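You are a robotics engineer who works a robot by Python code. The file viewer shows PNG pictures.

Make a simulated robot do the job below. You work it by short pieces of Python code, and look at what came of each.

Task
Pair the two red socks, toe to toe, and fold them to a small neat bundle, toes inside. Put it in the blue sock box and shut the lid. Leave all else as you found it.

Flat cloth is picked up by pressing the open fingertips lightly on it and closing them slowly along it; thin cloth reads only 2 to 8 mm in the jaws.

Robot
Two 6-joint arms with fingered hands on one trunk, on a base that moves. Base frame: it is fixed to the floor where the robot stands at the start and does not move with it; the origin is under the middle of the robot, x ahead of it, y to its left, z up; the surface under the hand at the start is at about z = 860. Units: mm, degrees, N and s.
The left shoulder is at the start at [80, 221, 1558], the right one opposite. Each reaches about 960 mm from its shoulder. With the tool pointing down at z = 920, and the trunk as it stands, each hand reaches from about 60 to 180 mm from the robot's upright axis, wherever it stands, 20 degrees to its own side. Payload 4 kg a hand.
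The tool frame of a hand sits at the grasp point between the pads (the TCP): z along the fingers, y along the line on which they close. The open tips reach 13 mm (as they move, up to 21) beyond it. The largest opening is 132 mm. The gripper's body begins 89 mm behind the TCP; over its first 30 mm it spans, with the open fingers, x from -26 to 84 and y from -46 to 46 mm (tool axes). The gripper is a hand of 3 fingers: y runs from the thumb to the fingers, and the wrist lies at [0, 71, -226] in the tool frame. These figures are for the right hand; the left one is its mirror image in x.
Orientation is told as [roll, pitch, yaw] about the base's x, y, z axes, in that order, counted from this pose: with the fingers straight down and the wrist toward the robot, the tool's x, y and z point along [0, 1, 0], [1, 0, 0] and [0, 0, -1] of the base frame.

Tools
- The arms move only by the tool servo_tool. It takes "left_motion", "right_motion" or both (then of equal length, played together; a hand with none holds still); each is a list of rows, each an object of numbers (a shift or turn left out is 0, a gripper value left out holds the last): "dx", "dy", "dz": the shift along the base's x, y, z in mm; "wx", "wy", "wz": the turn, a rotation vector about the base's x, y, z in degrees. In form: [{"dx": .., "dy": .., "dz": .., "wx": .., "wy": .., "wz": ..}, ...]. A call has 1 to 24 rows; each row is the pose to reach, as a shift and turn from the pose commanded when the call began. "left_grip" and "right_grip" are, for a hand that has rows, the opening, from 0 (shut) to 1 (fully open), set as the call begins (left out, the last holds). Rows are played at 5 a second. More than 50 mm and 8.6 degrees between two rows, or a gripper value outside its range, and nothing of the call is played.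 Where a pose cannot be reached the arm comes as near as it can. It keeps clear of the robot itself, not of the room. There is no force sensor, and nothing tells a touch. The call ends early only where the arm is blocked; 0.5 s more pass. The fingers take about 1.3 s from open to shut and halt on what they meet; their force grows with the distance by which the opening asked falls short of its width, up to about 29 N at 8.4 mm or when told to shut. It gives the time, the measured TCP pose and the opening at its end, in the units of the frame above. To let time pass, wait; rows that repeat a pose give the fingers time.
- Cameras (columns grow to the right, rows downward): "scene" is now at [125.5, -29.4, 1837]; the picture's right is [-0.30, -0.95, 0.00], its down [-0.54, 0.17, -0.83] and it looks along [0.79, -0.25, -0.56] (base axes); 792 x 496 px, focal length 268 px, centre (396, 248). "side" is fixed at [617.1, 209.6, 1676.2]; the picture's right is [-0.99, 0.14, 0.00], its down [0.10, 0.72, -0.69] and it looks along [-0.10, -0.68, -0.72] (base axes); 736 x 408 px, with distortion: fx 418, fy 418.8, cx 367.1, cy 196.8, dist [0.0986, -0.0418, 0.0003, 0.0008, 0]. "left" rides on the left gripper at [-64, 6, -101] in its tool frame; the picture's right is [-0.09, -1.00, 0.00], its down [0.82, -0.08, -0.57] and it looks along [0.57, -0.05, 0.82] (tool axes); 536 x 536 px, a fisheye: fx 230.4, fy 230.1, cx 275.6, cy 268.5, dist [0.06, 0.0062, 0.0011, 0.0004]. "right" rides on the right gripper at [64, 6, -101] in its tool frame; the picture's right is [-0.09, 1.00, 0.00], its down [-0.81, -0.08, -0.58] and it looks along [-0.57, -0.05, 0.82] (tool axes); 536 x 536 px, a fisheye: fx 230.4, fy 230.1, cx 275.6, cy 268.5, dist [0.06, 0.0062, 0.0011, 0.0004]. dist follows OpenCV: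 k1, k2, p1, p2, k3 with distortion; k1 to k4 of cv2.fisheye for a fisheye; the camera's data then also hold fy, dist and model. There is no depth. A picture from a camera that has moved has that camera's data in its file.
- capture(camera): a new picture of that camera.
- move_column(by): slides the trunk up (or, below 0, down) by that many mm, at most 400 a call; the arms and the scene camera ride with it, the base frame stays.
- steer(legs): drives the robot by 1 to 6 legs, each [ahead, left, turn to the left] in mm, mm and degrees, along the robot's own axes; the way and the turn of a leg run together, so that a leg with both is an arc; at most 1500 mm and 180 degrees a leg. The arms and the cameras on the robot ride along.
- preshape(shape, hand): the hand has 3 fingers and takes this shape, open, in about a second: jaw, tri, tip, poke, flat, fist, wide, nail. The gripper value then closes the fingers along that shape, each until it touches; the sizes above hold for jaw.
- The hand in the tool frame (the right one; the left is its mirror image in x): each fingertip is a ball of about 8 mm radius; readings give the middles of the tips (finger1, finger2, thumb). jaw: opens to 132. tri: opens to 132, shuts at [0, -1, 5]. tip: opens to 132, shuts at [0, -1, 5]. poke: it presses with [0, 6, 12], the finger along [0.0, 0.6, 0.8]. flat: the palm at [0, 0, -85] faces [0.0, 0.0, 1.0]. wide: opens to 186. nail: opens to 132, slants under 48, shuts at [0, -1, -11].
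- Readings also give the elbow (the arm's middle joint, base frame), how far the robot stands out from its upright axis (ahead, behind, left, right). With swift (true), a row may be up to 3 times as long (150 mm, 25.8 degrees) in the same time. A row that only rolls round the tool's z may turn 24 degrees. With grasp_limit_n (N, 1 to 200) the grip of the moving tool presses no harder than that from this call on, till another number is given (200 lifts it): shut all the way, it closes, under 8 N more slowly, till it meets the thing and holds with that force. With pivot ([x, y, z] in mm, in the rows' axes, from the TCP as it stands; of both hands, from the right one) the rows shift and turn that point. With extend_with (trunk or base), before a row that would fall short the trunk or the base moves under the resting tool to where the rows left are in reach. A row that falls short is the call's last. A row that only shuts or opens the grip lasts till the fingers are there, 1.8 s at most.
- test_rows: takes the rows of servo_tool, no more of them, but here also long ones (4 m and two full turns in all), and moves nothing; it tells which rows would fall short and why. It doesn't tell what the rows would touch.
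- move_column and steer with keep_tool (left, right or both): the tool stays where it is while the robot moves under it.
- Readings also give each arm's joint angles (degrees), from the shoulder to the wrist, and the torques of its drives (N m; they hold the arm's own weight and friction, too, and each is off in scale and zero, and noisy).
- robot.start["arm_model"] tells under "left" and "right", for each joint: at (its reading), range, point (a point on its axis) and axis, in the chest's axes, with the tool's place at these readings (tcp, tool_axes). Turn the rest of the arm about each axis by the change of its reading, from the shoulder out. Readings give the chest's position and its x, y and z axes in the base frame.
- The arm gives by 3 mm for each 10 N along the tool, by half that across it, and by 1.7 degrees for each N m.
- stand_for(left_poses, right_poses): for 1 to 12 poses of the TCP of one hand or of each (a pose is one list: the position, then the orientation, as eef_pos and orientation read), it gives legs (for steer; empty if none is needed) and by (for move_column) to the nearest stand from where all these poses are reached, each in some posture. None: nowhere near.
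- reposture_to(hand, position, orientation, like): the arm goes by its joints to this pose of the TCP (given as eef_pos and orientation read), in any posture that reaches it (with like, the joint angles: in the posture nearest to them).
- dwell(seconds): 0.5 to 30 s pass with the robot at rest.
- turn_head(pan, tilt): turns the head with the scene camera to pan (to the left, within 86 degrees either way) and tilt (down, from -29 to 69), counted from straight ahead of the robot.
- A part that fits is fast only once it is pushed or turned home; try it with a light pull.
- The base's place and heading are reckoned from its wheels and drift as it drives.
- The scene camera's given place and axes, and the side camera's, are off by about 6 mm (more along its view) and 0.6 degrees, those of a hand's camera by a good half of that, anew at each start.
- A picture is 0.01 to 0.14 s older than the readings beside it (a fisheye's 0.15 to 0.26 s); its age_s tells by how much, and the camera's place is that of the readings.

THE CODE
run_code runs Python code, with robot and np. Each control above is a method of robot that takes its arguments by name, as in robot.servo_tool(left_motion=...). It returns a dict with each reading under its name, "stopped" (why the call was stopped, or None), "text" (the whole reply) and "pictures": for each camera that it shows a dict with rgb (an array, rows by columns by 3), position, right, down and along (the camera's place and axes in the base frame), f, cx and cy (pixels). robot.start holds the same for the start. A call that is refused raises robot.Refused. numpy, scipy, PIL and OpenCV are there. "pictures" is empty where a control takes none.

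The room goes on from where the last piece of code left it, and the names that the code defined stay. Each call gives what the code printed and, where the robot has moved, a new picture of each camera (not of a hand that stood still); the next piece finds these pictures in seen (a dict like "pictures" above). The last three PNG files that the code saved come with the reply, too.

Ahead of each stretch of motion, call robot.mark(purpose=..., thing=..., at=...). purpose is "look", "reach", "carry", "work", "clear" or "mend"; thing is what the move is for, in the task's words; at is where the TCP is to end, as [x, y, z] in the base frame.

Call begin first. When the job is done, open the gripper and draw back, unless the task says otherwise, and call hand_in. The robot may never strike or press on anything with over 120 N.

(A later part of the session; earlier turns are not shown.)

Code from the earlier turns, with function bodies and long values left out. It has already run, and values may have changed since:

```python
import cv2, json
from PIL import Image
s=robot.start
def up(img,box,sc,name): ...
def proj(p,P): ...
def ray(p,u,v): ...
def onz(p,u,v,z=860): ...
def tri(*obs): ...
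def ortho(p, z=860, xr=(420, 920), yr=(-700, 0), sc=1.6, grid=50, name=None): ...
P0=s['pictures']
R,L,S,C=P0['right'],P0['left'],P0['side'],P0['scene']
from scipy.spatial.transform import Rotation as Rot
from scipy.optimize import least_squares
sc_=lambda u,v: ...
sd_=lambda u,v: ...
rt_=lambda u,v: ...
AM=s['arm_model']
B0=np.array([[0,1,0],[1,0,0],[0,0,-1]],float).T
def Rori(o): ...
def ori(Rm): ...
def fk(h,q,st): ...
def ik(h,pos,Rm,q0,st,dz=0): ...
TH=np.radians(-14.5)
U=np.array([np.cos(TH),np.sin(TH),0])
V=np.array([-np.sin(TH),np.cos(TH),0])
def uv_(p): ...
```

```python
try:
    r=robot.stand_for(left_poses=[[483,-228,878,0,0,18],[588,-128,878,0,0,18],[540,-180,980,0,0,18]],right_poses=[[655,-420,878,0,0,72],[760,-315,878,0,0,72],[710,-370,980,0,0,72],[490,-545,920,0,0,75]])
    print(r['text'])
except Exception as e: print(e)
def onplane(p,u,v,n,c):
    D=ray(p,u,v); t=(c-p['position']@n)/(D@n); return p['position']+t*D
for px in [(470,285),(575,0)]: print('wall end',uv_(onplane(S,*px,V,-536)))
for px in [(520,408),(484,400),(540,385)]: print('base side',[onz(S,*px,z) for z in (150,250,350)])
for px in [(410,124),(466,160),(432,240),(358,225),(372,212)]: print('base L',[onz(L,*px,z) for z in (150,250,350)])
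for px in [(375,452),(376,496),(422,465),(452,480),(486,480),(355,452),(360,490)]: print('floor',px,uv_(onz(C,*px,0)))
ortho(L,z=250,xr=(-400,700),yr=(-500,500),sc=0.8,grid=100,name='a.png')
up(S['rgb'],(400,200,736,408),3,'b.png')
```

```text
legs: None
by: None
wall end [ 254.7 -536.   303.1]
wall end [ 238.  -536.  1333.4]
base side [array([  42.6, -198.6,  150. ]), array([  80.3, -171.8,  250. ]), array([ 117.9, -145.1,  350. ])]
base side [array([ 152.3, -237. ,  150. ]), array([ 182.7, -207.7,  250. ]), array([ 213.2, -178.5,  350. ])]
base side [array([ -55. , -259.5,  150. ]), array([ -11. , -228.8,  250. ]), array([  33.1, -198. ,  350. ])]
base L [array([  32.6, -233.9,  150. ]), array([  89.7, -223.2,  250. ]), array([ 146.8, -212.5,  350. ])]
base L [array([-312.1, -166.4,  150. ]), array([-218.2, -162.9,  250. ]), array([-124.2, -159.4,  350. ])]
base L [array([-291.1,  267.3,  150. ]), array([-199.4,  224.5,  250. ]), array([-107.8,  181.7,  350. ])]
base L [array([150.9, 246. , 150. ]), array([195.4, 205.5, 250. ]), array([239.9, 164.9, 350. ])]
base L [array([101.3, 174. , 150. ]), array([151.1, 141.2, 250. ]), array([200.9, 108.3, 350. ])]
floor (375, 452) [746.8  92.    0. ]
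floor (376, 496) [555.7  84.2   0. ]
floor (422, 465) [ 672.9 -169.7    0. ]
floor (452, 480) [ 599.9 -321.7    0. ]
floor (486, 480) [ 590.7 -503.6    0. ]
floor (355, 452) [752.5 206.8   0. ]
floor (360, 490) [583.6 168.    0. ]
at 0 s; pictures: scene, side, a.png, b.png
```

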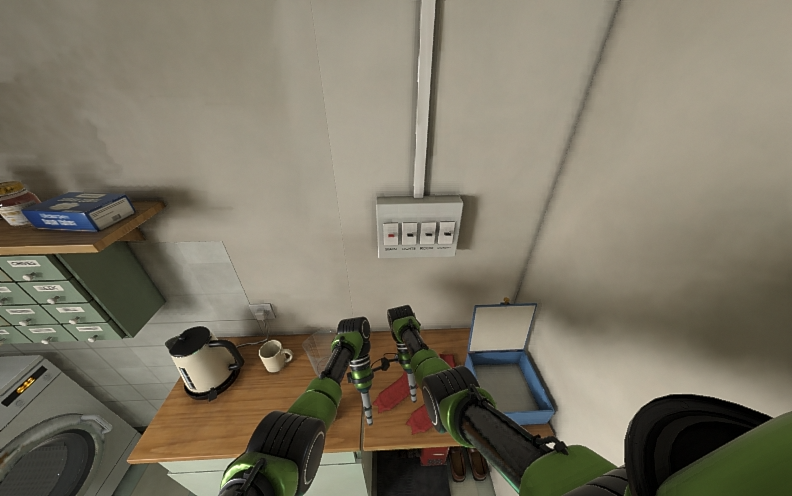

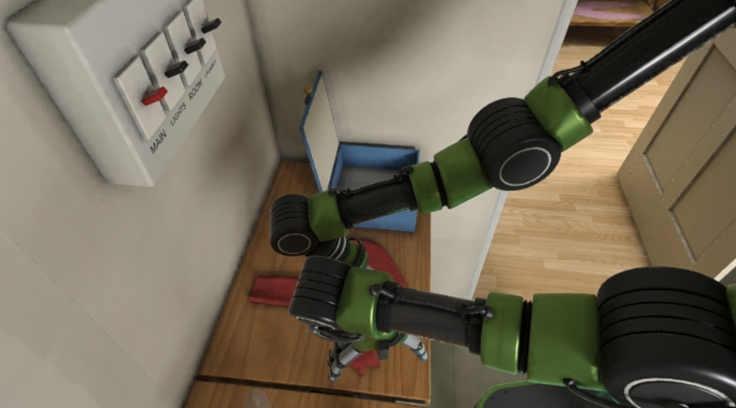

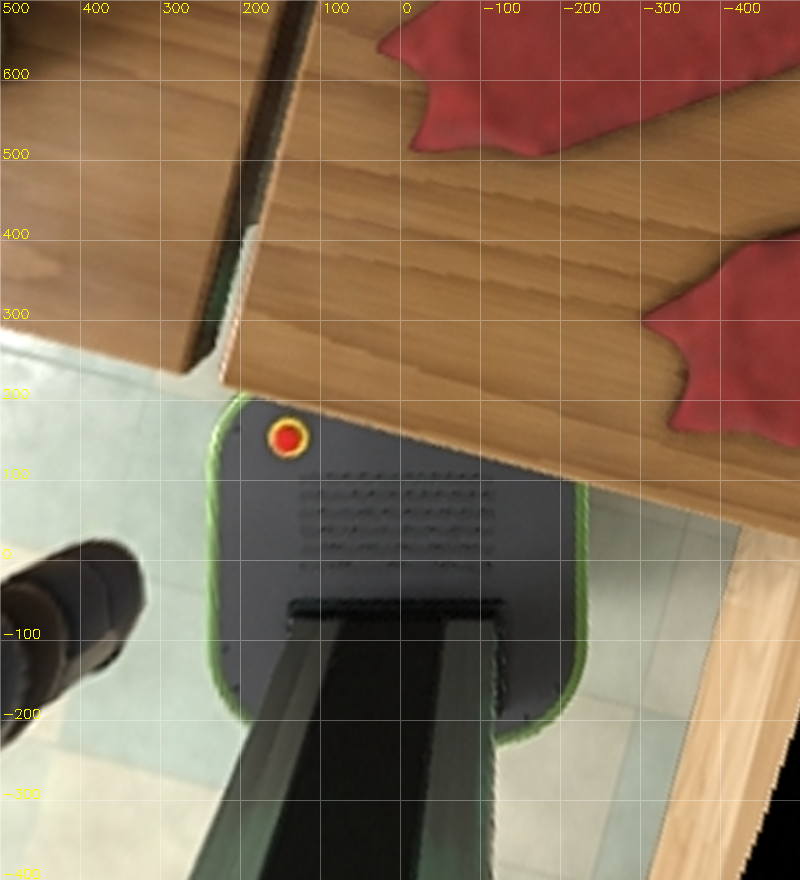

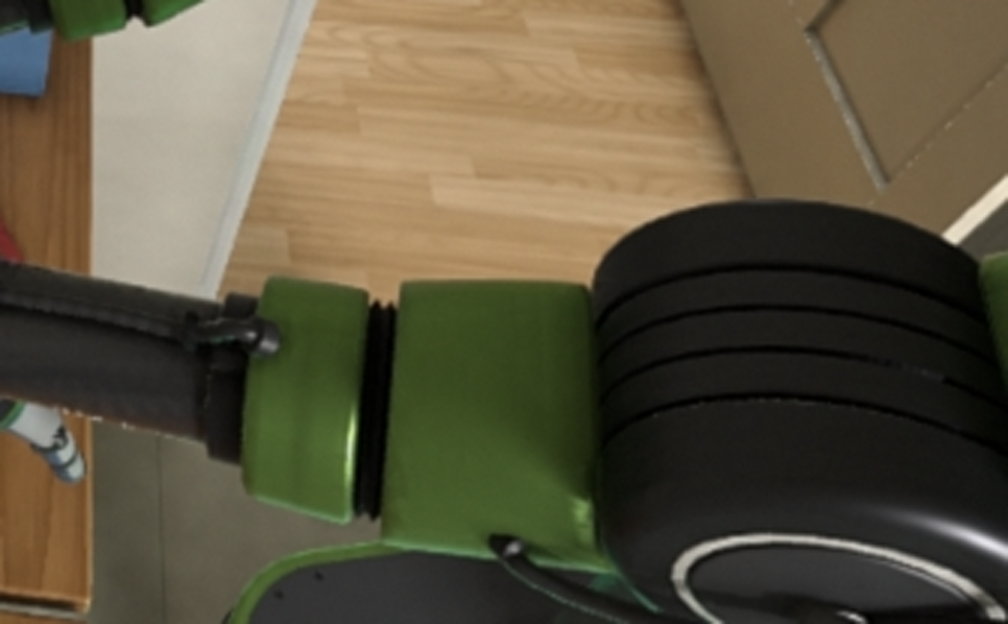

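```python
def stand(u,v,hd,dz=0):
    a=np.radians(hd); Rz=np.array([[np.cos(a),-np.sin(a),0],[np.sin(a),np.cos(a),0],[0,0,1]])
    c=u*U+v*V+Rz@np.array([7.6,-3.7,0])+[0,0,1558+dz]
    return {'chest axes':(Rz@np.array(s['chest axes']).T).T,'chest position':c}
def aik(h,pos,Rm,st):
    # analytic, all wrist branches
    m=AM[h]; Cx=np.array(st['chest axes']).T; c=np.array(st['chest position'])
    T0=np.array(m['tool_axes']).T; pt=np.array(m['point']); ax=np.array(m['axis']); at=np.array(m['at'])
    wt=T0.T@(pt[5]-np.array(m['tcp']))
    W=Cx.T@(np.asarray(pos,float)+Rm@wt-c); d=W-pt[1]
    d0=pt[5]-pt[1]; e0=pt[3]-pt[1]; f0=pt[5]-pt[3]
    L1=np.linalg.norm(e0);L2=np.linalg.norm(f0);D=np.linalg.norm(d)
    el=lambda x:np.arctan2(x[2],np.hypot(x[0],x[1]))
    cb=np.clip((D*D-L1*L1-L2*L2)/(2*L1*L2),-1,1); b=np.arccos(cb)
    a=el(d)-np.arctan2(L2*np.sin(b),L1+L2*np.cos(b))
    q=at.copy()
    q[0]+=np.sign(ax[0][2])*np.degrees(np.arctan2(d[1],d[0])-np.arctan2(d0[1],d0[0]))
    q[1]+=np.degrees(a-el(e0)); q[3]+=np.degrees(b-(el(f0)-el(e0)))
    out=[]
    for g in ([0,-90,0],[40,-70,90],[-40,-70,-90],[0,-40,150],[0,-40,-150]):
        def f(x):
            qq=q.copy();qq[4:]=x
            return Rot.from_matrix(fk(h,qq,st)[1]@Rm.T).as_rotvec()
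        r=least_squares(f,g)
        if np.linalg.norm(r.fun)<1e-2:
            qq=q.copy();qq[4:]=(r.x+180)%360-180
            if qq[5]<0: out=qq;break
            out=qq
    return out,D,fk(h,out,st)[2]
tests=[('left',(483,-228,878),(0,0,18)),('left',(588,-128,878),(0,0,18)),('left',(540,-180,980),(0,0,18)),('left',(483,-228,878),(0,0,108)),('left',(588,-128,878),(0,0,108)),
                ('right',(655,-420,878),(0,0,72)),('right',(760,-315,878),(0,0,72)),('right',(710,-370,980),(0,0,72)),('right',(780,-320,878),(0,0,162)),('right',(490,-545,920),(0,0,75)),('right',(490,-545,1040),(0,0,75))]
for stp in [(140,-120,-14.5,0),(140,-120,-14.5,-60),(140,-120,0,-60)]:
    st=stand(*stp);print(stp)
    for h,pos,o in tests:
        q,D,pts=aik(h,pos,Rori(o),st);print(h,pos,o,q,round(D),'elb',uv_(pts[3]),'wr',uv_(pts[5]))
```

```text
(140, -120, -14.5, 0)
left (483, -228, 878) (0, 0, 18) [ -23.8    3.7    0.    78.7   33.6 -104.6   58.5] 603 elb [ 278.9   73.3 1186.4] wr [ 584.4  -61.7 1103.6]
left (588, -128, 878) (0, 0, 18) [  -4.9   11.1    0.    69.4   24.9 -112.2   40.3] 633 elb [ 331.1   89.1 1197.5] wr [ 661.    60.8 1103.6]
left (540, -180, 980) (0, 0, 18) [ -13.8    5.5    0.    93.7   34.1 -124.1   59.5] 546 elb [ 293.8   80.8 1188.5] wr [ 627.5   -1.3 1205.7]
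left (483, -228, 878) (0, 0, 108) [-27.6 -11.3   0.   94.3  24.8 -49.7 139.6] 544 elb [ 190.1  115.2 1183. ] wr [ 486.8  -39.9 1103.6]
left (588, -128, 878) (0, 0, 108) [ -2.7  -4.8   0.   88.1  36.2 -62.8 114.1] 569 elb [ 228.5   98.1 1181.3] wr [ 563.4   82.5 1103.6]
right (655, -420, 878) (0, 0, 72) [-18.1  36.2   0.   29.6 -36.9 -84.4 -58.4] 713 elb [ 461.9 -264.8 1278.1] wr [ 743.7 -172.6 1103.4]
right (760, -315, 878) (0, 0, 72) [-26.6  49.9   0.   12.1 -33.9 -85.7 -50.1] 808 elb [ 500.7 -204.  1345.8] wr [ 755.   -76.9 1152. ]
right (710, -370, 980) (0, 0, 72) [-22.5  42.    0.   37.5 -35.7 -97.9 -63.1] 704 elb [ 480.1 -236.4 1305. ] wr [ 784.4 -110.3 1205.3]
right (780, -320, 878) (0, 0, 162) [ -23.2   46.6    0.    12.1  -39.   -27.3 -123.2] 745 elb [ 496.6 -225.7 1328. ] wr [ 747.1 -118.4 1118. ]
right (490, -545, 920) (0, 0, 75) [ -1.3   1.5   0.   88.4 -40.  -91.1 -88.5] 567 elb [ 269.7 -342.2 1184.2] wr [ 611.5 -334.4 1145.6]
right (490, -545, 1040) (0, 0, 75) [  -1.3    2.6    0.   107.2  -42.  -106.2 -101.7] 487 elb [ 277.  -342.  1185.2] wr [ 611.5 -334.3 1265.6]
(140, -120, -14.5, -60)
left (483, -228, 878) (0, 0, 18) [ -23.9    2.2    0.    90.5   35.6 -113.1   64.7] 559 elb [ 270.3   77.1 1124.9] wr [ 584.4  -61.8 1103.6]
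left (588, -128, 878) (0, 0, 18) [  -4.9    9.2    0.    82.    27.3 -121.8   45.6] 591 elb [ 319.5   90.1 1134.1] wr [ 661.    60.8 1103.6]
left (540, -180, 980) (0, 0, 18) [ -13.8    6.7    0.   102.2   38.7 -132.    66.9] 510 elb [ 301.5   78.9 1130.2] wr [ 627.5   -1.3 1205.7]
left (483, -228, 878) (0, 0, 108) [-27.6 -12.6   0.  105.6  22.  -58.9 144.4] 495 elb [ 182.4  119.2 1123.9] wr [ 486.8  -40.  1103.6]
left (588, -128, 878) (0, 0, 108) [ -2.7  -6.1   0.   99.5  33.7 -71.1 120.4] 522 elb [ 220.    98.5 1121.2] wr [ 563.4   82.5 1103.6]
right (655, -420, 878) (0, 0, 72) [-18.1  29.1   0.   52.9 -37.  -97.3 -68.1] 676 elb [ 426.9 -276.2 1188.8] wr [ 743.7 -172.5 1103.4]
right (760, -315, 878) (0, 0, 72) [-26.6  53.6   0.   12.1 -33.8 -88.8 -52.1] 776 elb [ 512.3 -198.2 1306.2] wr [ 777.1  -65.7 1130.9]
right (710, -370, 980) (0, 0, 72) [ -22.5   39.     0.    53.1  -37.4 -108.1  -70.8] 675 elb [ 467.4 -241.6 1230.5] wr [ 784.4 -110.2 1205.3]
right (780, -320, 878) (0, 0, 162) [ -23.2   40.9    0.    32.1  -27.1  -39.4 -137.3] 710 elb [ 474.3 -235.2 1239.6] wr [ 764.7 -110.7 1103.3]
right (490, -545, 920) (0, 0, 75) [ -1.3   1.2   0.   98.7 -40.5 -98.7 -95. ] 525 elb [ 268.2 -342.2 1124. ] wr [ 611.5 -334.3 1145.6]
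right (490, -545, 1040) (0, 0, 75) [  -1.3    5.5    0.   114.3  -44.5 -113.5 -109. ] 454 elb [ 296.  -341.5 1128.5] wr [ 611.5 -334.2 1265.6]
(140, -120, 0, -60)
left (483, -228, 878) (0, 0, 18) [ -37.    11.5    0.    79.1   34.6 -112.1   62.1] 602 elb [ 268.    69.4 1138.2] wr [ 584.4  -61.5 1103.5]
left (588, -128, 878) (0, 0, 18) [ -20.3   19.1    0.    68.4   26.9 -118.1   44.6] 636 elb [ 322.7   95.9 1156.3] wr [ 661.    61.2 1103.6]
left (540, -180, 980) (0, 0, 18) [ -28.2   15.6    0.    90.5   37.2 -129.8   64.5] 559 elb [ 298.1   79.5 1147.1] wr [ 627.5   -1.  1205.6]
left (483, -228, 878) (0, 0, 108) [-39.7  -3.9   0.   97.3  23.3 -60.1 142.1] 531 elb [ 175.9  106.8 1121.4] wr [ 486.8  -39.7 1103.5]
left (588, -128, 878) (0, 0, 108) [-18.7   2.8   0.   89.9  33.4 -69.7 121.3] 562 elb [ 220.8  107.9 1125.4] wr [ 563.4   82.9 1103.6]
right (655, -420, 878) (0, 0, 72) [  -2.5   17.5    0.    70.7  -37.9 -101.7  -72.9] 629 elb [ 418.  -271.9 1151.9] wr [ 743.7 -172.1 1103.6]
right (760, -315, 878) (0, 0, 72) [-12.   51.2   0.   12.1 -33.9 -86.8 -50.8] 725 elb [ 558.3 -174.5 1292.8] wr [ 816.5  -45.6 1105.4]
right (710, -370, 980) (0, 0, 72) [  -7.5   27.3    0.    72.9  -39.4 -114.1  -76.7] 622 elb [ 466.1 -238.5 1182.3] wr [ 784.4 -109.9 1205.6]
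right (780, -320, 878) (0, 0, 162) [  -8.3   25.2    0.    59.2  -21.9  -49.5 -144.7] 661 elb [ 454.3 -240.6 1174.9] wr [ 764.7 -110.4 1103.5]
right (490, -545, 920) (0, 0, 75) [ 17.6  -6.8   0.  107.2 -40.2 -96.3 -98.7] 487 elb [ 268.8 -315.2 1121.3] wr [ 611.6 -333.9 1145.7]
right (490, -545, 1040) (0, 0, 75) [  17.6   -2.1    0.   123.1  -43.7 -111.7 -112.9] 409 elb [ 299.3 -316.9 1122. ] wr [ 611.5 -333.9 1265.7]
at 0 s; pictures: none, as the robot has not moved
```

```python
from scipy.spatial.transform import Slerp
from scipy.interpolate import PchipInterpolator
last=s
CMD={h:[np.array(s[h+'_eef_pos'],float),Rori(s[h+'_orientation'])] for h in('left','right')}
def sync(r,hands=('left','right')):
    for h in hands: CMD[h]=[np.array(r[h+'_eef_pos'],float),Rori(r[h+'_orientation'])]
def torows(h,poses):
    p0,R0=CMD[h]; rows=[]
    for p,Rm in poses:
        d=np.asarray(p,float)-p0; w=Rot.from_matrix(Rm@R0.T).as_rotvec(degrees=True)
        rows.append({k:round(float(x),2) for k,x in zip(('dx','dy','dz','wx','wy','wz'),np.r_[d,w])})
    return rows
def path(h,way,n,ease=0.6,ts=None):
    # way: list of (pos, ori or matrix); smooth path from the commanded pose
    Ps=[CMD[h][0]]+[np.array(w[0],float) for w in way]
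    Rs=[CMD[h][1]]+[(np.array(w[1]) if np.shape(w[1])==(3,3) else Rori(w[1])) for w in way]
    if ts is None:
        dl=[max(np.linalg.norm(Ps[i+1]-Ps[i])/50,np.degrees(Rot.from_matrix(Rs[i+1]@Rs[i].T).magnitude())/8.6,1e-3) for i in range(len(way))]
        ts=np.r_[0,np.cumsum(dl)]/sum(dl)
    t=np.arange(1,n+1)/n; t=np.clip((1-ease)*t+ease*(3*t*t-2*t**3),0,1)
    ts=np.array(ts,float); ts[-1]=1.0
    if len(Ps)>2: pp=PchipInterpolator(ts,np.array(Ps))(t)
    else: pp=Ps[0]+np.outer(t,Ps[1]-Ps[0])
    rr=Slerp(ts,Rot.from_matrix(np.array(Rs)))(t).as_matrix()
    return list(zip(pp,rr))
def show(r,hands=('left','right')):
    print('t',r['time'],'stopped',r['stopped'])
    for h in hands:
        print(h,np.array(r[h+'_eef_pos']),np.array(r[h+'_orientation']),'w',r[h+'_gripper_width'],'| cmd',CMD[h][0],ori(CMD[h][1]))
        print('   tips',r[h+'_fingertips'],'q',r[h+'_joint angles'],'tq',r[h+'_joint torques'])
def go(left=None,right=None,lg=None,rg=None,test=False,quiet=False,**kw):
    global last
    a={}
    if left is not None: a['left_motion']=torows('left',left)
    if right is not None: a['right_motion']=torows('right',right)
    if test:
        r=robot.test_rows(**a); print(r['text']); return r
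    if lg is not None: a['left_grip']=lg
    if rg is not None: a['right_grip']=rg
    r=robot.servo_tool(**a,**kw); last=r
    if left is not None: CMD['left']=[np.array(left[-1][0],float),left[-1][1]]
    if right is not None: CMD['right']=[np.array(right[-1][0],float),right[-1][1]]
    if not quiet: show(r,[h for h,x in(('left',left),('right',right)) if x is not None])
    if r['stopped'] or 'short' in r['text']: print(r['text'])
    return r
pl=path('left',[((345,-90,945),(0,-6,18))],12)
pr=path('right',[((505,-265,965),(0,0,72))],12)
go(pl,pr,test=True)
for h,p in(('left',pl),('right',pr)):
    for k in (3,7,11):
        q,D,pts=aik(h,*p[k],s);print(h,q,round(D),pts[3],pts[5])
```

```text
left hand would fall short: row 2, 3, 4, 5, 6, 7, 8, 9, 10, 11, 12 (row 2: joint 5 at its end (1 is at the shoulder); short by 12.0 mm and 1.0 degrees; another posture of the arm reaches the last pose; with extend_with the robot looks for a place from which the rows are in reach)
right hand would fall short: row 1, 2, 3, 4, 5, 6, 7, 8, 9, 10, 11, 12 (row 1: joint 5 at its end (1 is at the shoulder); short by 4.0 mm and 2.0 degrees; another posture of the arm reaches the last pose; with extend_with the robot looks for a place from which the rows are in reach)
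left fingertips at the last pose, as now bent (base frame): [[417.0, -78.0, 949.0], [410.0, -55.0, 949.0], [273.0, -112.0, 935.0]]
right fingertips at the last pose, as now bent (base frame): [[515.0, -190.0, 961.0], [538.0, -198.0, 961.0], [480.0, -336.0, 962.0]]
left [ -31.    30.4    0.    57.2   24.3 -118.    42. ] 666 [ 270.8  105.8 1254. ] [ 562.3  -69.5 1201.6]
left [ -37.6   15.4    0.    77.6   29.6 -114.7   57.8] 607 [ 187.9  137.4 1206.8] [ 460.1  -72.3 1186.9]
left [ -43.7    7.1    0.    86.8   31.3 -108.8   68. ] 573 [ 141.   162.3 1190.9] [ 389.7  -75.1 1176.6]
right [  -1.3   30.8    0.    51.9  -14.4 -120.3  -22.7] 678 [ 304.8 -216.4 1255.6] [ 639.2 -209.  1174.7]
right [  -2.8   18.4    0.    72.8  -32.4 -116.3  -56.6] 622 [ 234.6 -213.9 1214.5] [ 577.  -197.4 1184.1]
right [  -3.    10.1    0.    85.3  -39.  -107.6  -77.2] 579 [ 183.3 -215.9 1195.7] [ 526.9 -197.9 1190.6]
at 0 s; pictures: scene, side
```

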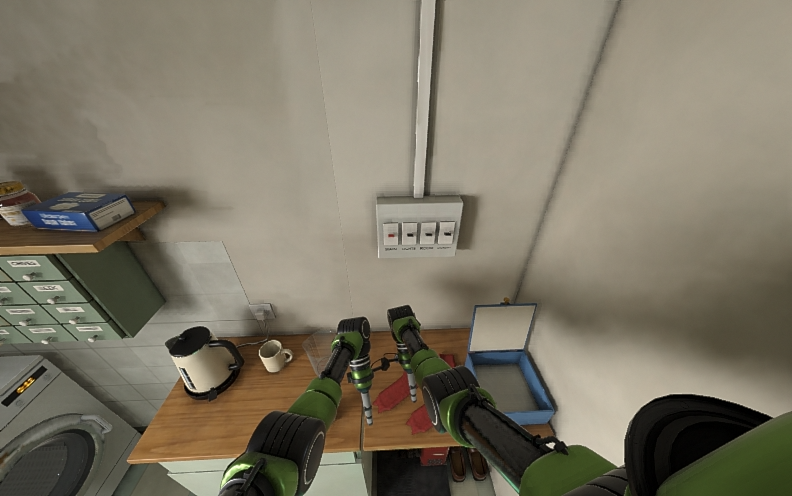

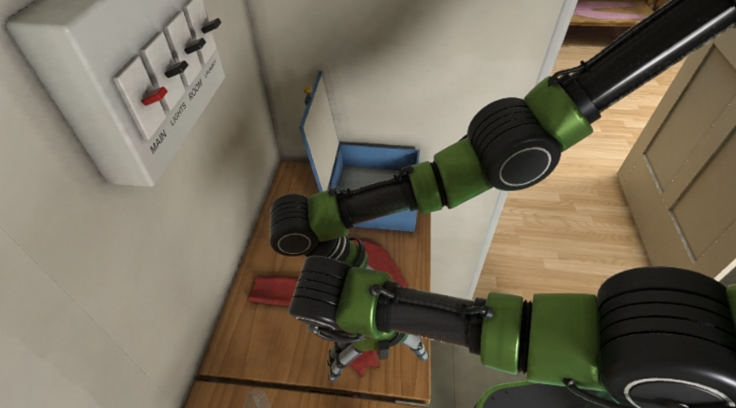

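```python
def tilt(o,deg,axis=(0,1,0)):
    return Rot.from_rotvec(np.array(axis,float)/np.linalg.norm(axis)*np.radians(deg)).as_matrix()@Rori(o)
pl=path('left',[((505,-72,965),tilt((0,0,6),-11)),((345,-90,940),tilt((0,0,18),-4))],13,ts=[0,.28,1])
pr=path('right',[((580,-230,945),tilt((0,0,17),-12)),((505,-265,960),(0,0,72))],13,ts=[0,.28,1])
for h,p in(('left',pl),('right',pr)):
    print(h,[round(aik(h,*x,s)[0][5]) for x in p])
go(pl,pr,test=True);
```

```text
left [-114, -115, -114, -113, -113, -113, -112, -112, -111, -110, -110, -109, -108]
right [-116, -117, -117, -116, -115, -115, -115, -114, -113, -111, -109, -108, -107]
right hand would fall short: row 2, 3, 4, 5, 6, 7, 8, 9, 10, 11, 12, 13 (row 2: joint 5 at its end (1 is at the shoulder); short by 7.0 mm and 6.0 degrees; another posture of the arm reaches the last pose; with extend_with the robot looks for a place from which the rows are in reach)
left fingertips at the last pose, as now bent (base frame): [[417.0, -78.0, 942.0], [410.0, -55.0, 941.0], [272.0, -112.0, 932.0]]
right fingertips at the last pose, as now bent (base frame): [[515.0, -190.0, 956.0], [538.0, -198.0, 956.0], [480.0, -336.0, 957.0]]
at 0 s; pictures: scene, side
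```

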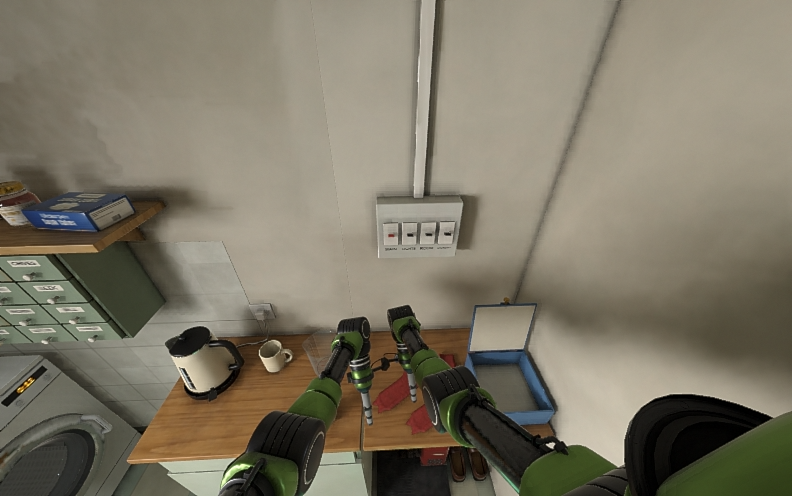

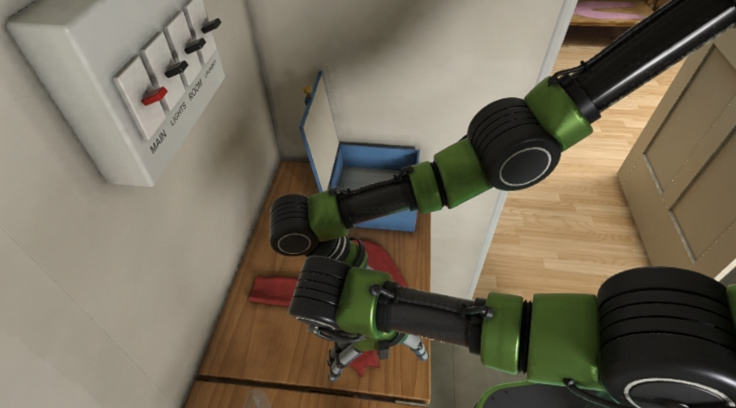

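```python
pr=path('right',[((601,-226,935),tilt((0,0,18),-9)),((570,-245,938),tilt((0,0,48),-7)),((505,-265,955),(0,0,72))],13,ts=[0,.22,.6,1])
print([round(aik('right',*x,s)[0][5],1) for x in pr])
t=go(pl,pr,test=True)
```

```text
[np.float64(-114.4), np.float64(-114.0), np.float64(-112.9), np.float64(-111.6), np.float64(-111.1), np.float64(-110.6), np.float64(-109.5), np.float64(-108.4), np.float64(-108.0), np.float64(-107.6), np.float64(-107.1), np.float64(-106.7), np.float64(-106.3)]
every row is in reach
left fingertips at the last pose, as now bent (base frame): [[417.0, -78.0, 942.0], [410.0, -55.0, 941.0], [272.0, -112.0, 932.0]]
right fingertips at the last pose, as now bent (base frame): [[515.0, -190.0, 951.0], [538.0, -198.0, 951.0], [480.0, -336.0, 952.0]]
at 0 s; pictures: scene, side
```

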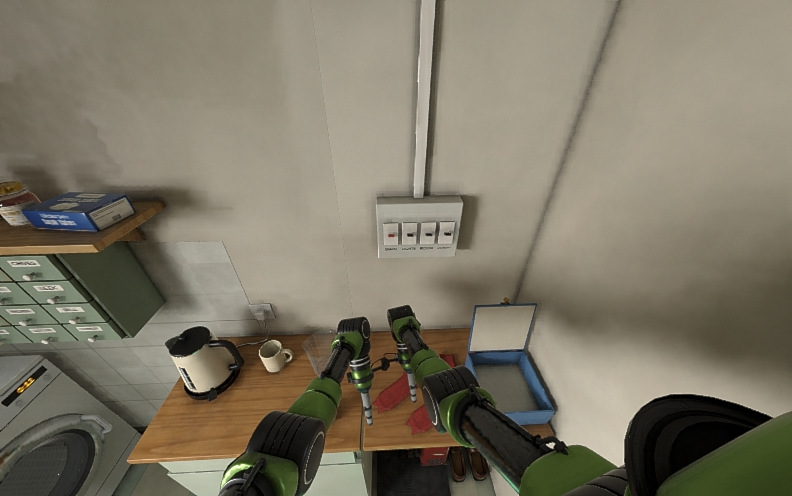

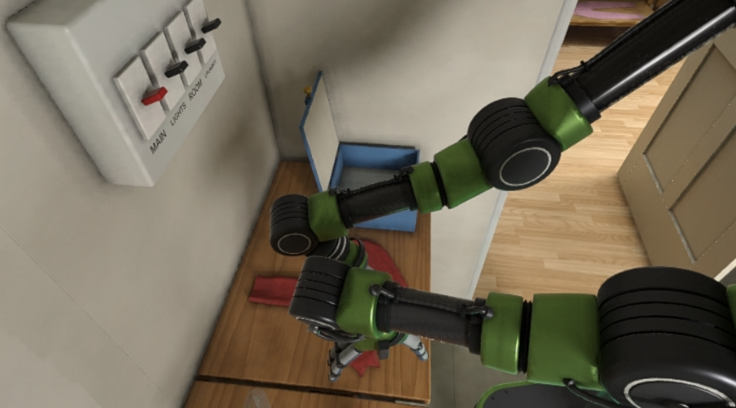

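```python
robot.mark(purpose='reach',thing='near red sock',at=[650,-418,882])
r1=go(pl,pr,lg=0.30,rg=0.30)
print(r1['text'])
```

```text
t 4.0 stopped None
left [345.  -91.  941.9] [-1.5 -3.9 18. ] w 40.9 | cmd [345. -90. 940.] [-1.2 -3.8 18. ]
   tips [[-12.1, 28.0, 5.2], [11.9, 28.0, 5.3], [0.2, -28.8, 3.8]] q [-42.5, 6.9, 0.0, 86.3, 33.4, -108.5, 66.4] tq [-0.27, 12.36, -0.9, 7.3, 0.53, -0.31, -0.07]
right [ 504.6 -263.5  954.5] [ 0.1  0.  72.1] w 39.0 | cmd [ 505. -265.  955.] [ 0.  0. 72.]
   tips [[12.0, 28.0, 6.0], [-11.5, 28.5, 5.3], [-0.2, -29.1, 3.6]] q [-3.2, 9.7, 0.0, 84.5, -38.8, -106.6, -76.2] tq [0.98, 10.52, -1.23, 7.77, -0.39, -0.32, 0.14]
time: 4.0
left_eef_pos: [345.0, -91.0, 941.9]
left_orientation: [-1.5, -3.9, 18.0]
left_gripper_width: 40.9
left_shape: jaw
left_fingertips: [[-12.1, 28.0, 5.2], [11.9, 28.0, 5.3], [0.2, -28.8, 3.8]]
left_joint angles: [-42.5, 6.9, 0.0, 86.3, 33.4, -108.5, 66.4]
left_joint torques: [-0.27, 12.36, -0.9, 7.3, 0.53, -0.31, -0.07]
left_elbow: [138.9, 164.3, 1189.8]
right_eef_pos: [504.6, -263.5, 954.5]
right_orientation: [0.1, 0.0, 72.1]
right_gripper_width: 39.0
right_shape: jaw
right_fingertips: [[12.0, 28.0, 6.0], [-11.5, 28.5, 5.3], [-0.2, -29.1, 3.6]]
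right_joint angles: [-3.2, 9.7, 0.0, 84.5, -38.8, -106.6, -76.2]
right_joint torques: [0.98, 10.52, -1.23, 7.77, -0.39, -0.32, 0.14]
right_elbow: [181.4, -215.8, 1195.5]
left joints allow a turn about the tool's z of: [10.0, -100.0]
right joints allow a turn about the tool's z of: [10.0, -90.0]
trunk travel left (down, up): [-811.0, 29.0]
robot x, y, heading: [-2.0, 2.0, -0.1]
stands out: [572.0, 290.0, 321.0, 332.0]
chest position: [2.6, -2.1, 1558.0]
chest axes: [[1.0, 0.0, -0.002], [0.0, 1.0, 0.0006], [0.002, -0.0006, 1.0]]
head pan, tilt: [-17.4, 34.1]
at 4 s; pictures: scene, right, left, side
```

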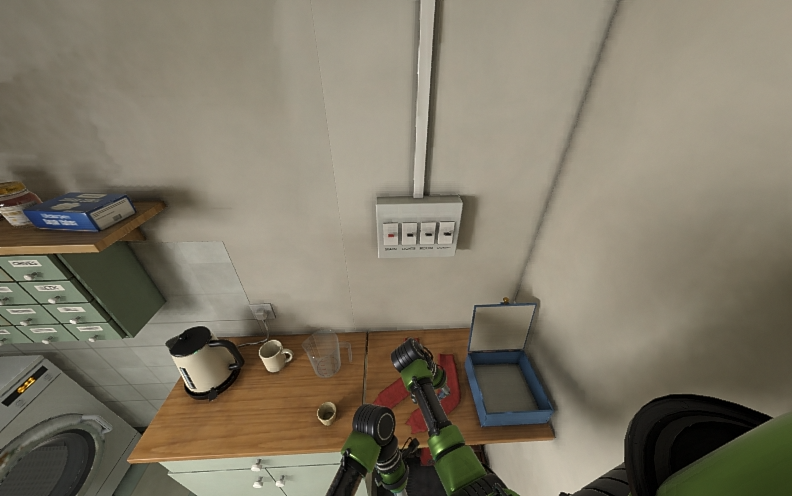

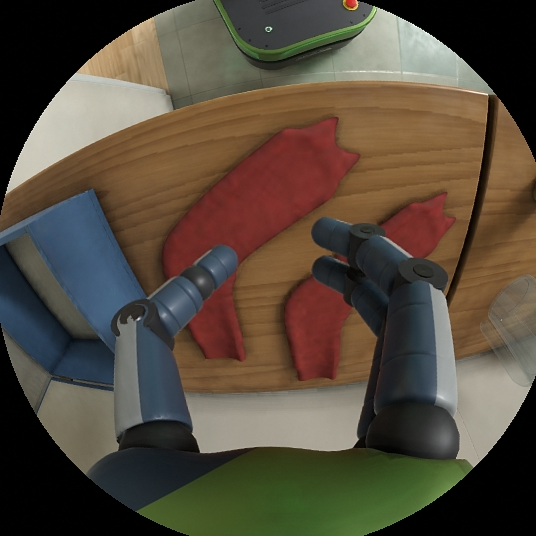

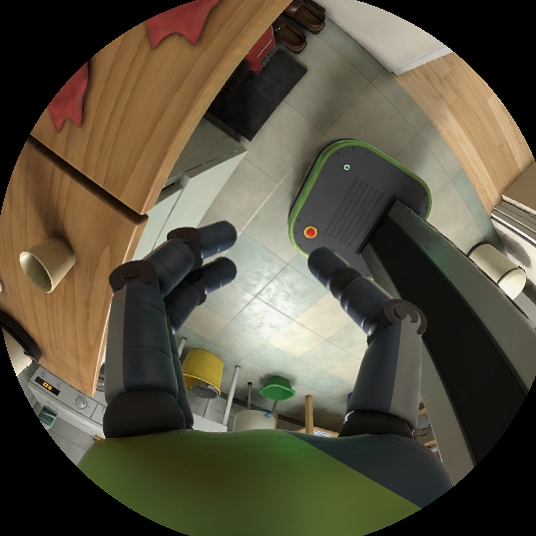

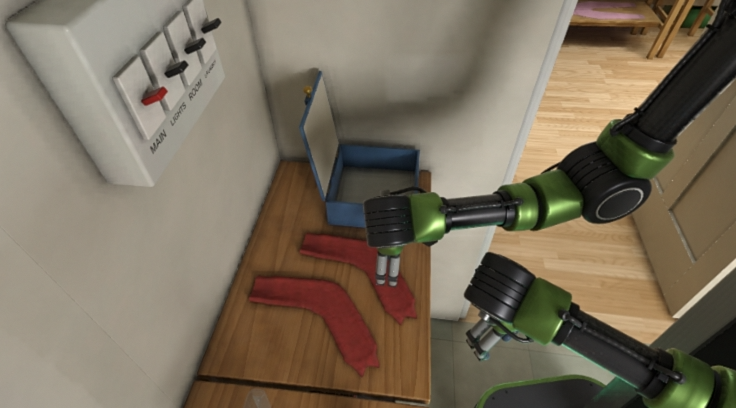

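```python
P1={k:dict(v) for k,v in seen.items()}
ortho(P1['right'],name='a.png');ortho(P1['side'],name='b.png')
a=cv2.resize(S['rgb'][50:400,230:450],None,fx=3,fy=3,interpolation=cv2.INTER_CUBIC);b=cv2.resize(P1['side']['rgb'][50:400,230:450],None,fx=3,fy=3,interpolation=cv2.INTER_CUBIC)
Image.fromarray(np.hstack([a,b])).save('c.png')
print(P1['side']['position'],P1['side']['along']*100,S['along']*100)
```

```text
[ 617.1  209.6 1676.2] [ -9.9 -68.4 -72.3] [ -9.9 -68.4 -72.3]
at 4 s; pictures: a.png, b.png, c.png
```

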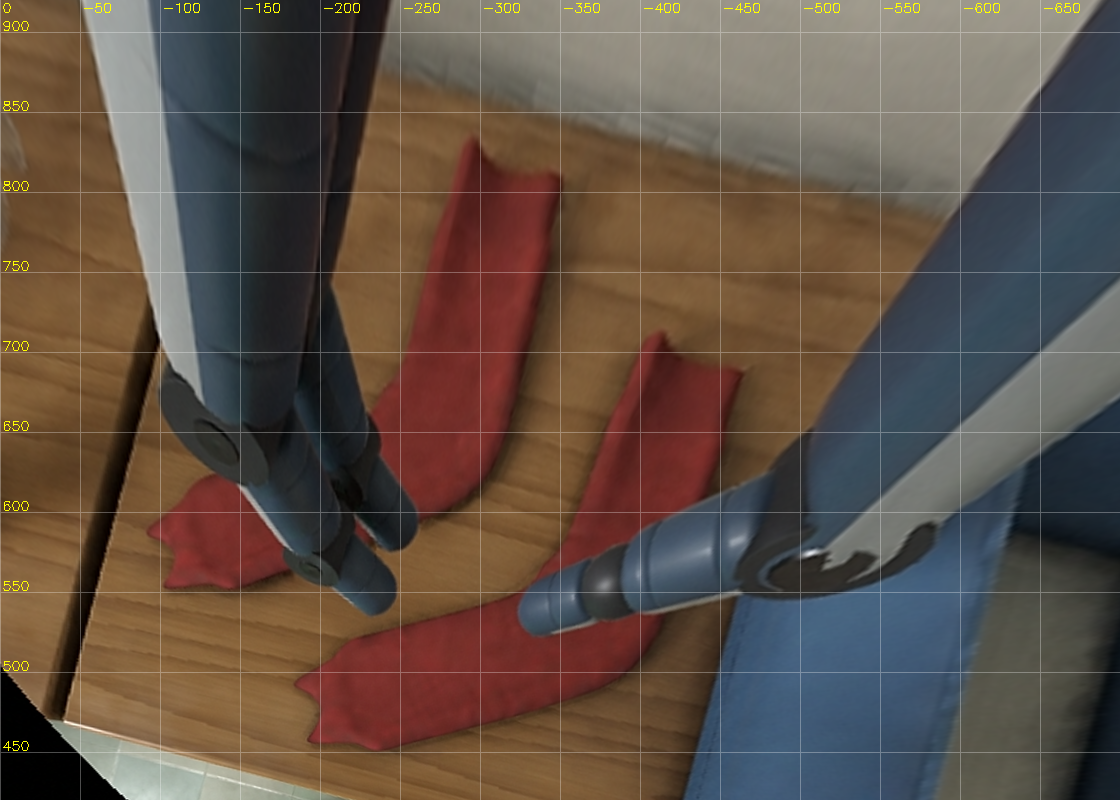

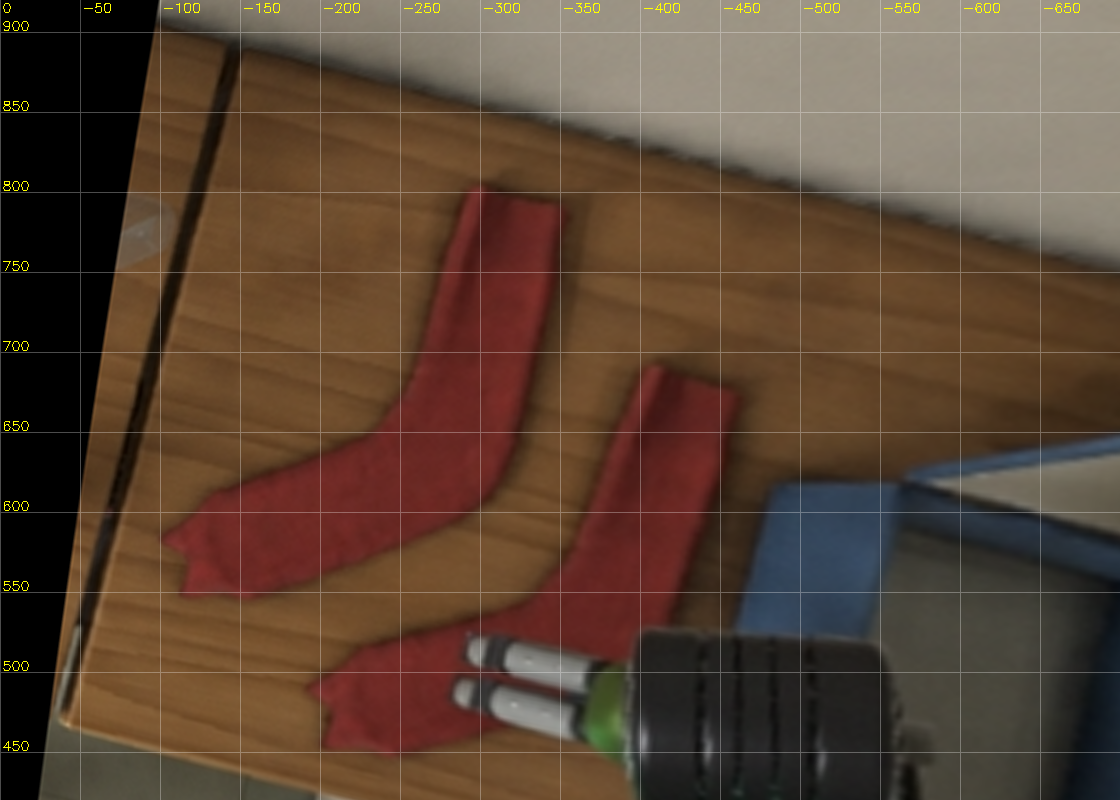

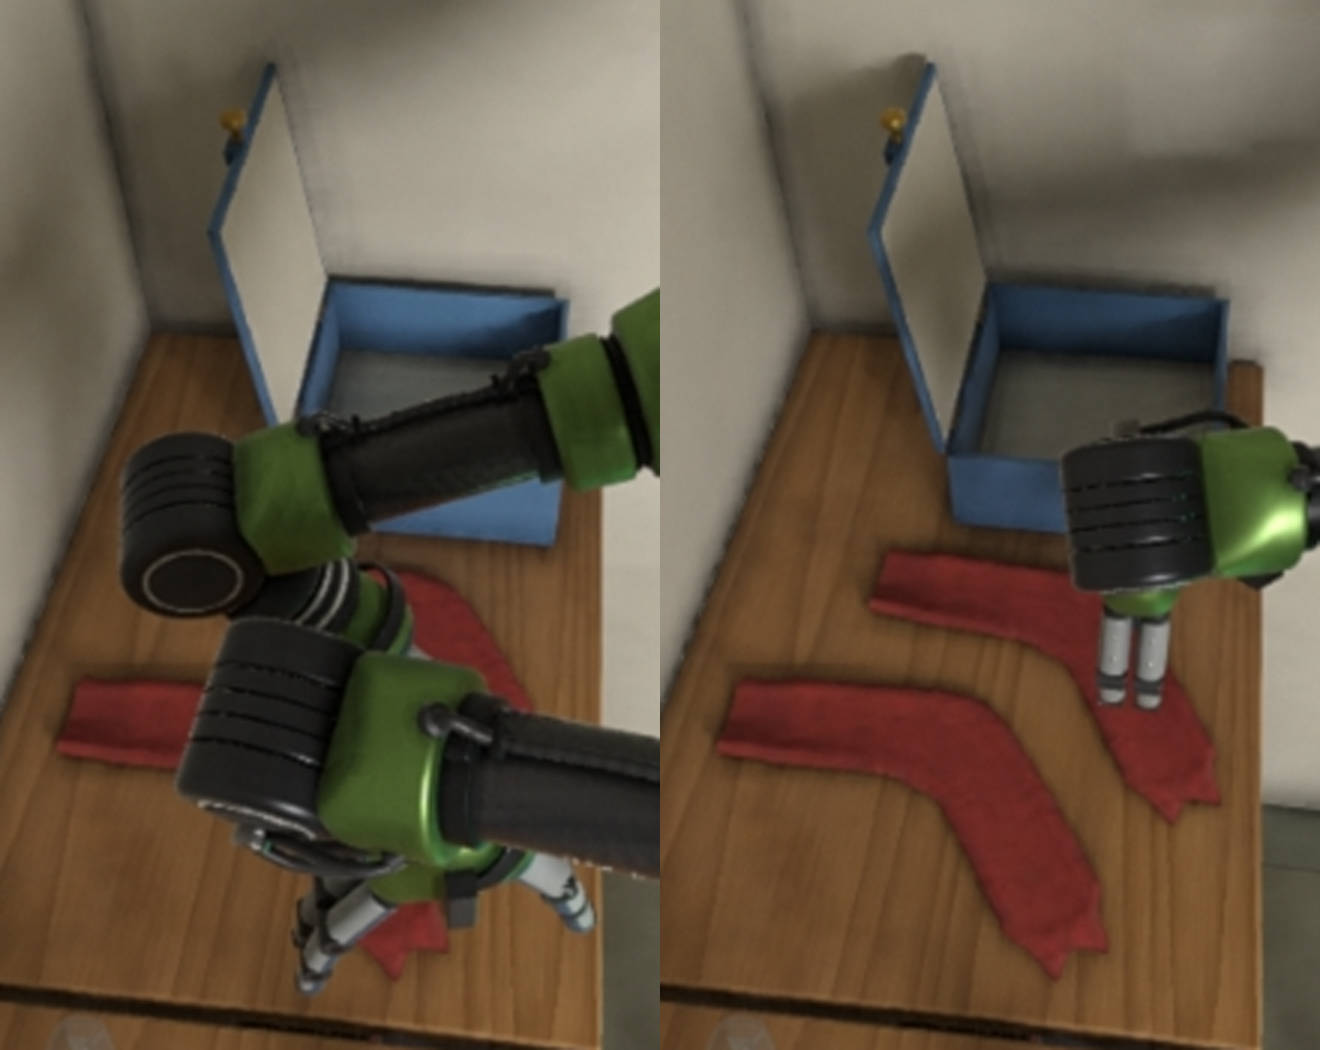

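```python
def zoom(p,box,sc,name=None,pts=None,gamma=1.0,step=20):
    x0,y0,x1,y1=box
    im=cv2.resize(p['rgb'][y0:y1,x0:x1],None,fx=sc,fy=sc,interpolation=cv2.INTER_CUBIC)
    im=(255*(im/255.)**gamma).astype(np.uint8)
    for x in range((x0//step+1)*step,x1,step):
        c=int((x-x0+.5)*sc); cv2.line(im,(c,0),(c,8),(255,255,0),1); cv2.putText(im,str(x),(c-12,20),0,0.4,(255,255,0),1)
    for y in range((y0//step+1)*step,y1,step):
        c=int((y-y0+.5)*sc); cv2.line(im,(0,c),(8,c),(255,255,0),1); cv2.putText(im,str(y),(10,c+4),0,0.4,(255,255,0),1)
    if pts is not None:
        for u,v in proj(p,np.array(pts,float)):
            if np.isfinite(u): cv2.circle(im,(int((u-x0+.5)*sc),int((v-y0+.5)*sc)),3,(0,255,0),1)
    if name: Image.fromarray(im).save(name)
    return im
def tips(r,h): return np.array(r[h+'_eef_pos'])+np.array(r[h+'_fingertips'])@Rori(r[h+'_orientation']).T
zoom(P1['right'],(0,70,536,420),2.5,'a.png',pts=tips(r1,'right'),gamma=.7)
zoom(P1['scene'],(340,285,570,455),6,'b.png',gamma=.7)
zoom(P1['side'],(230,50,520,408),3.5,'c.png',pts=np.r_[tips(r1,'right'),tips(r1,'left')],gamma=.7)
```

```text
at 4 s; pictures: a.png, b.png, c.png
```

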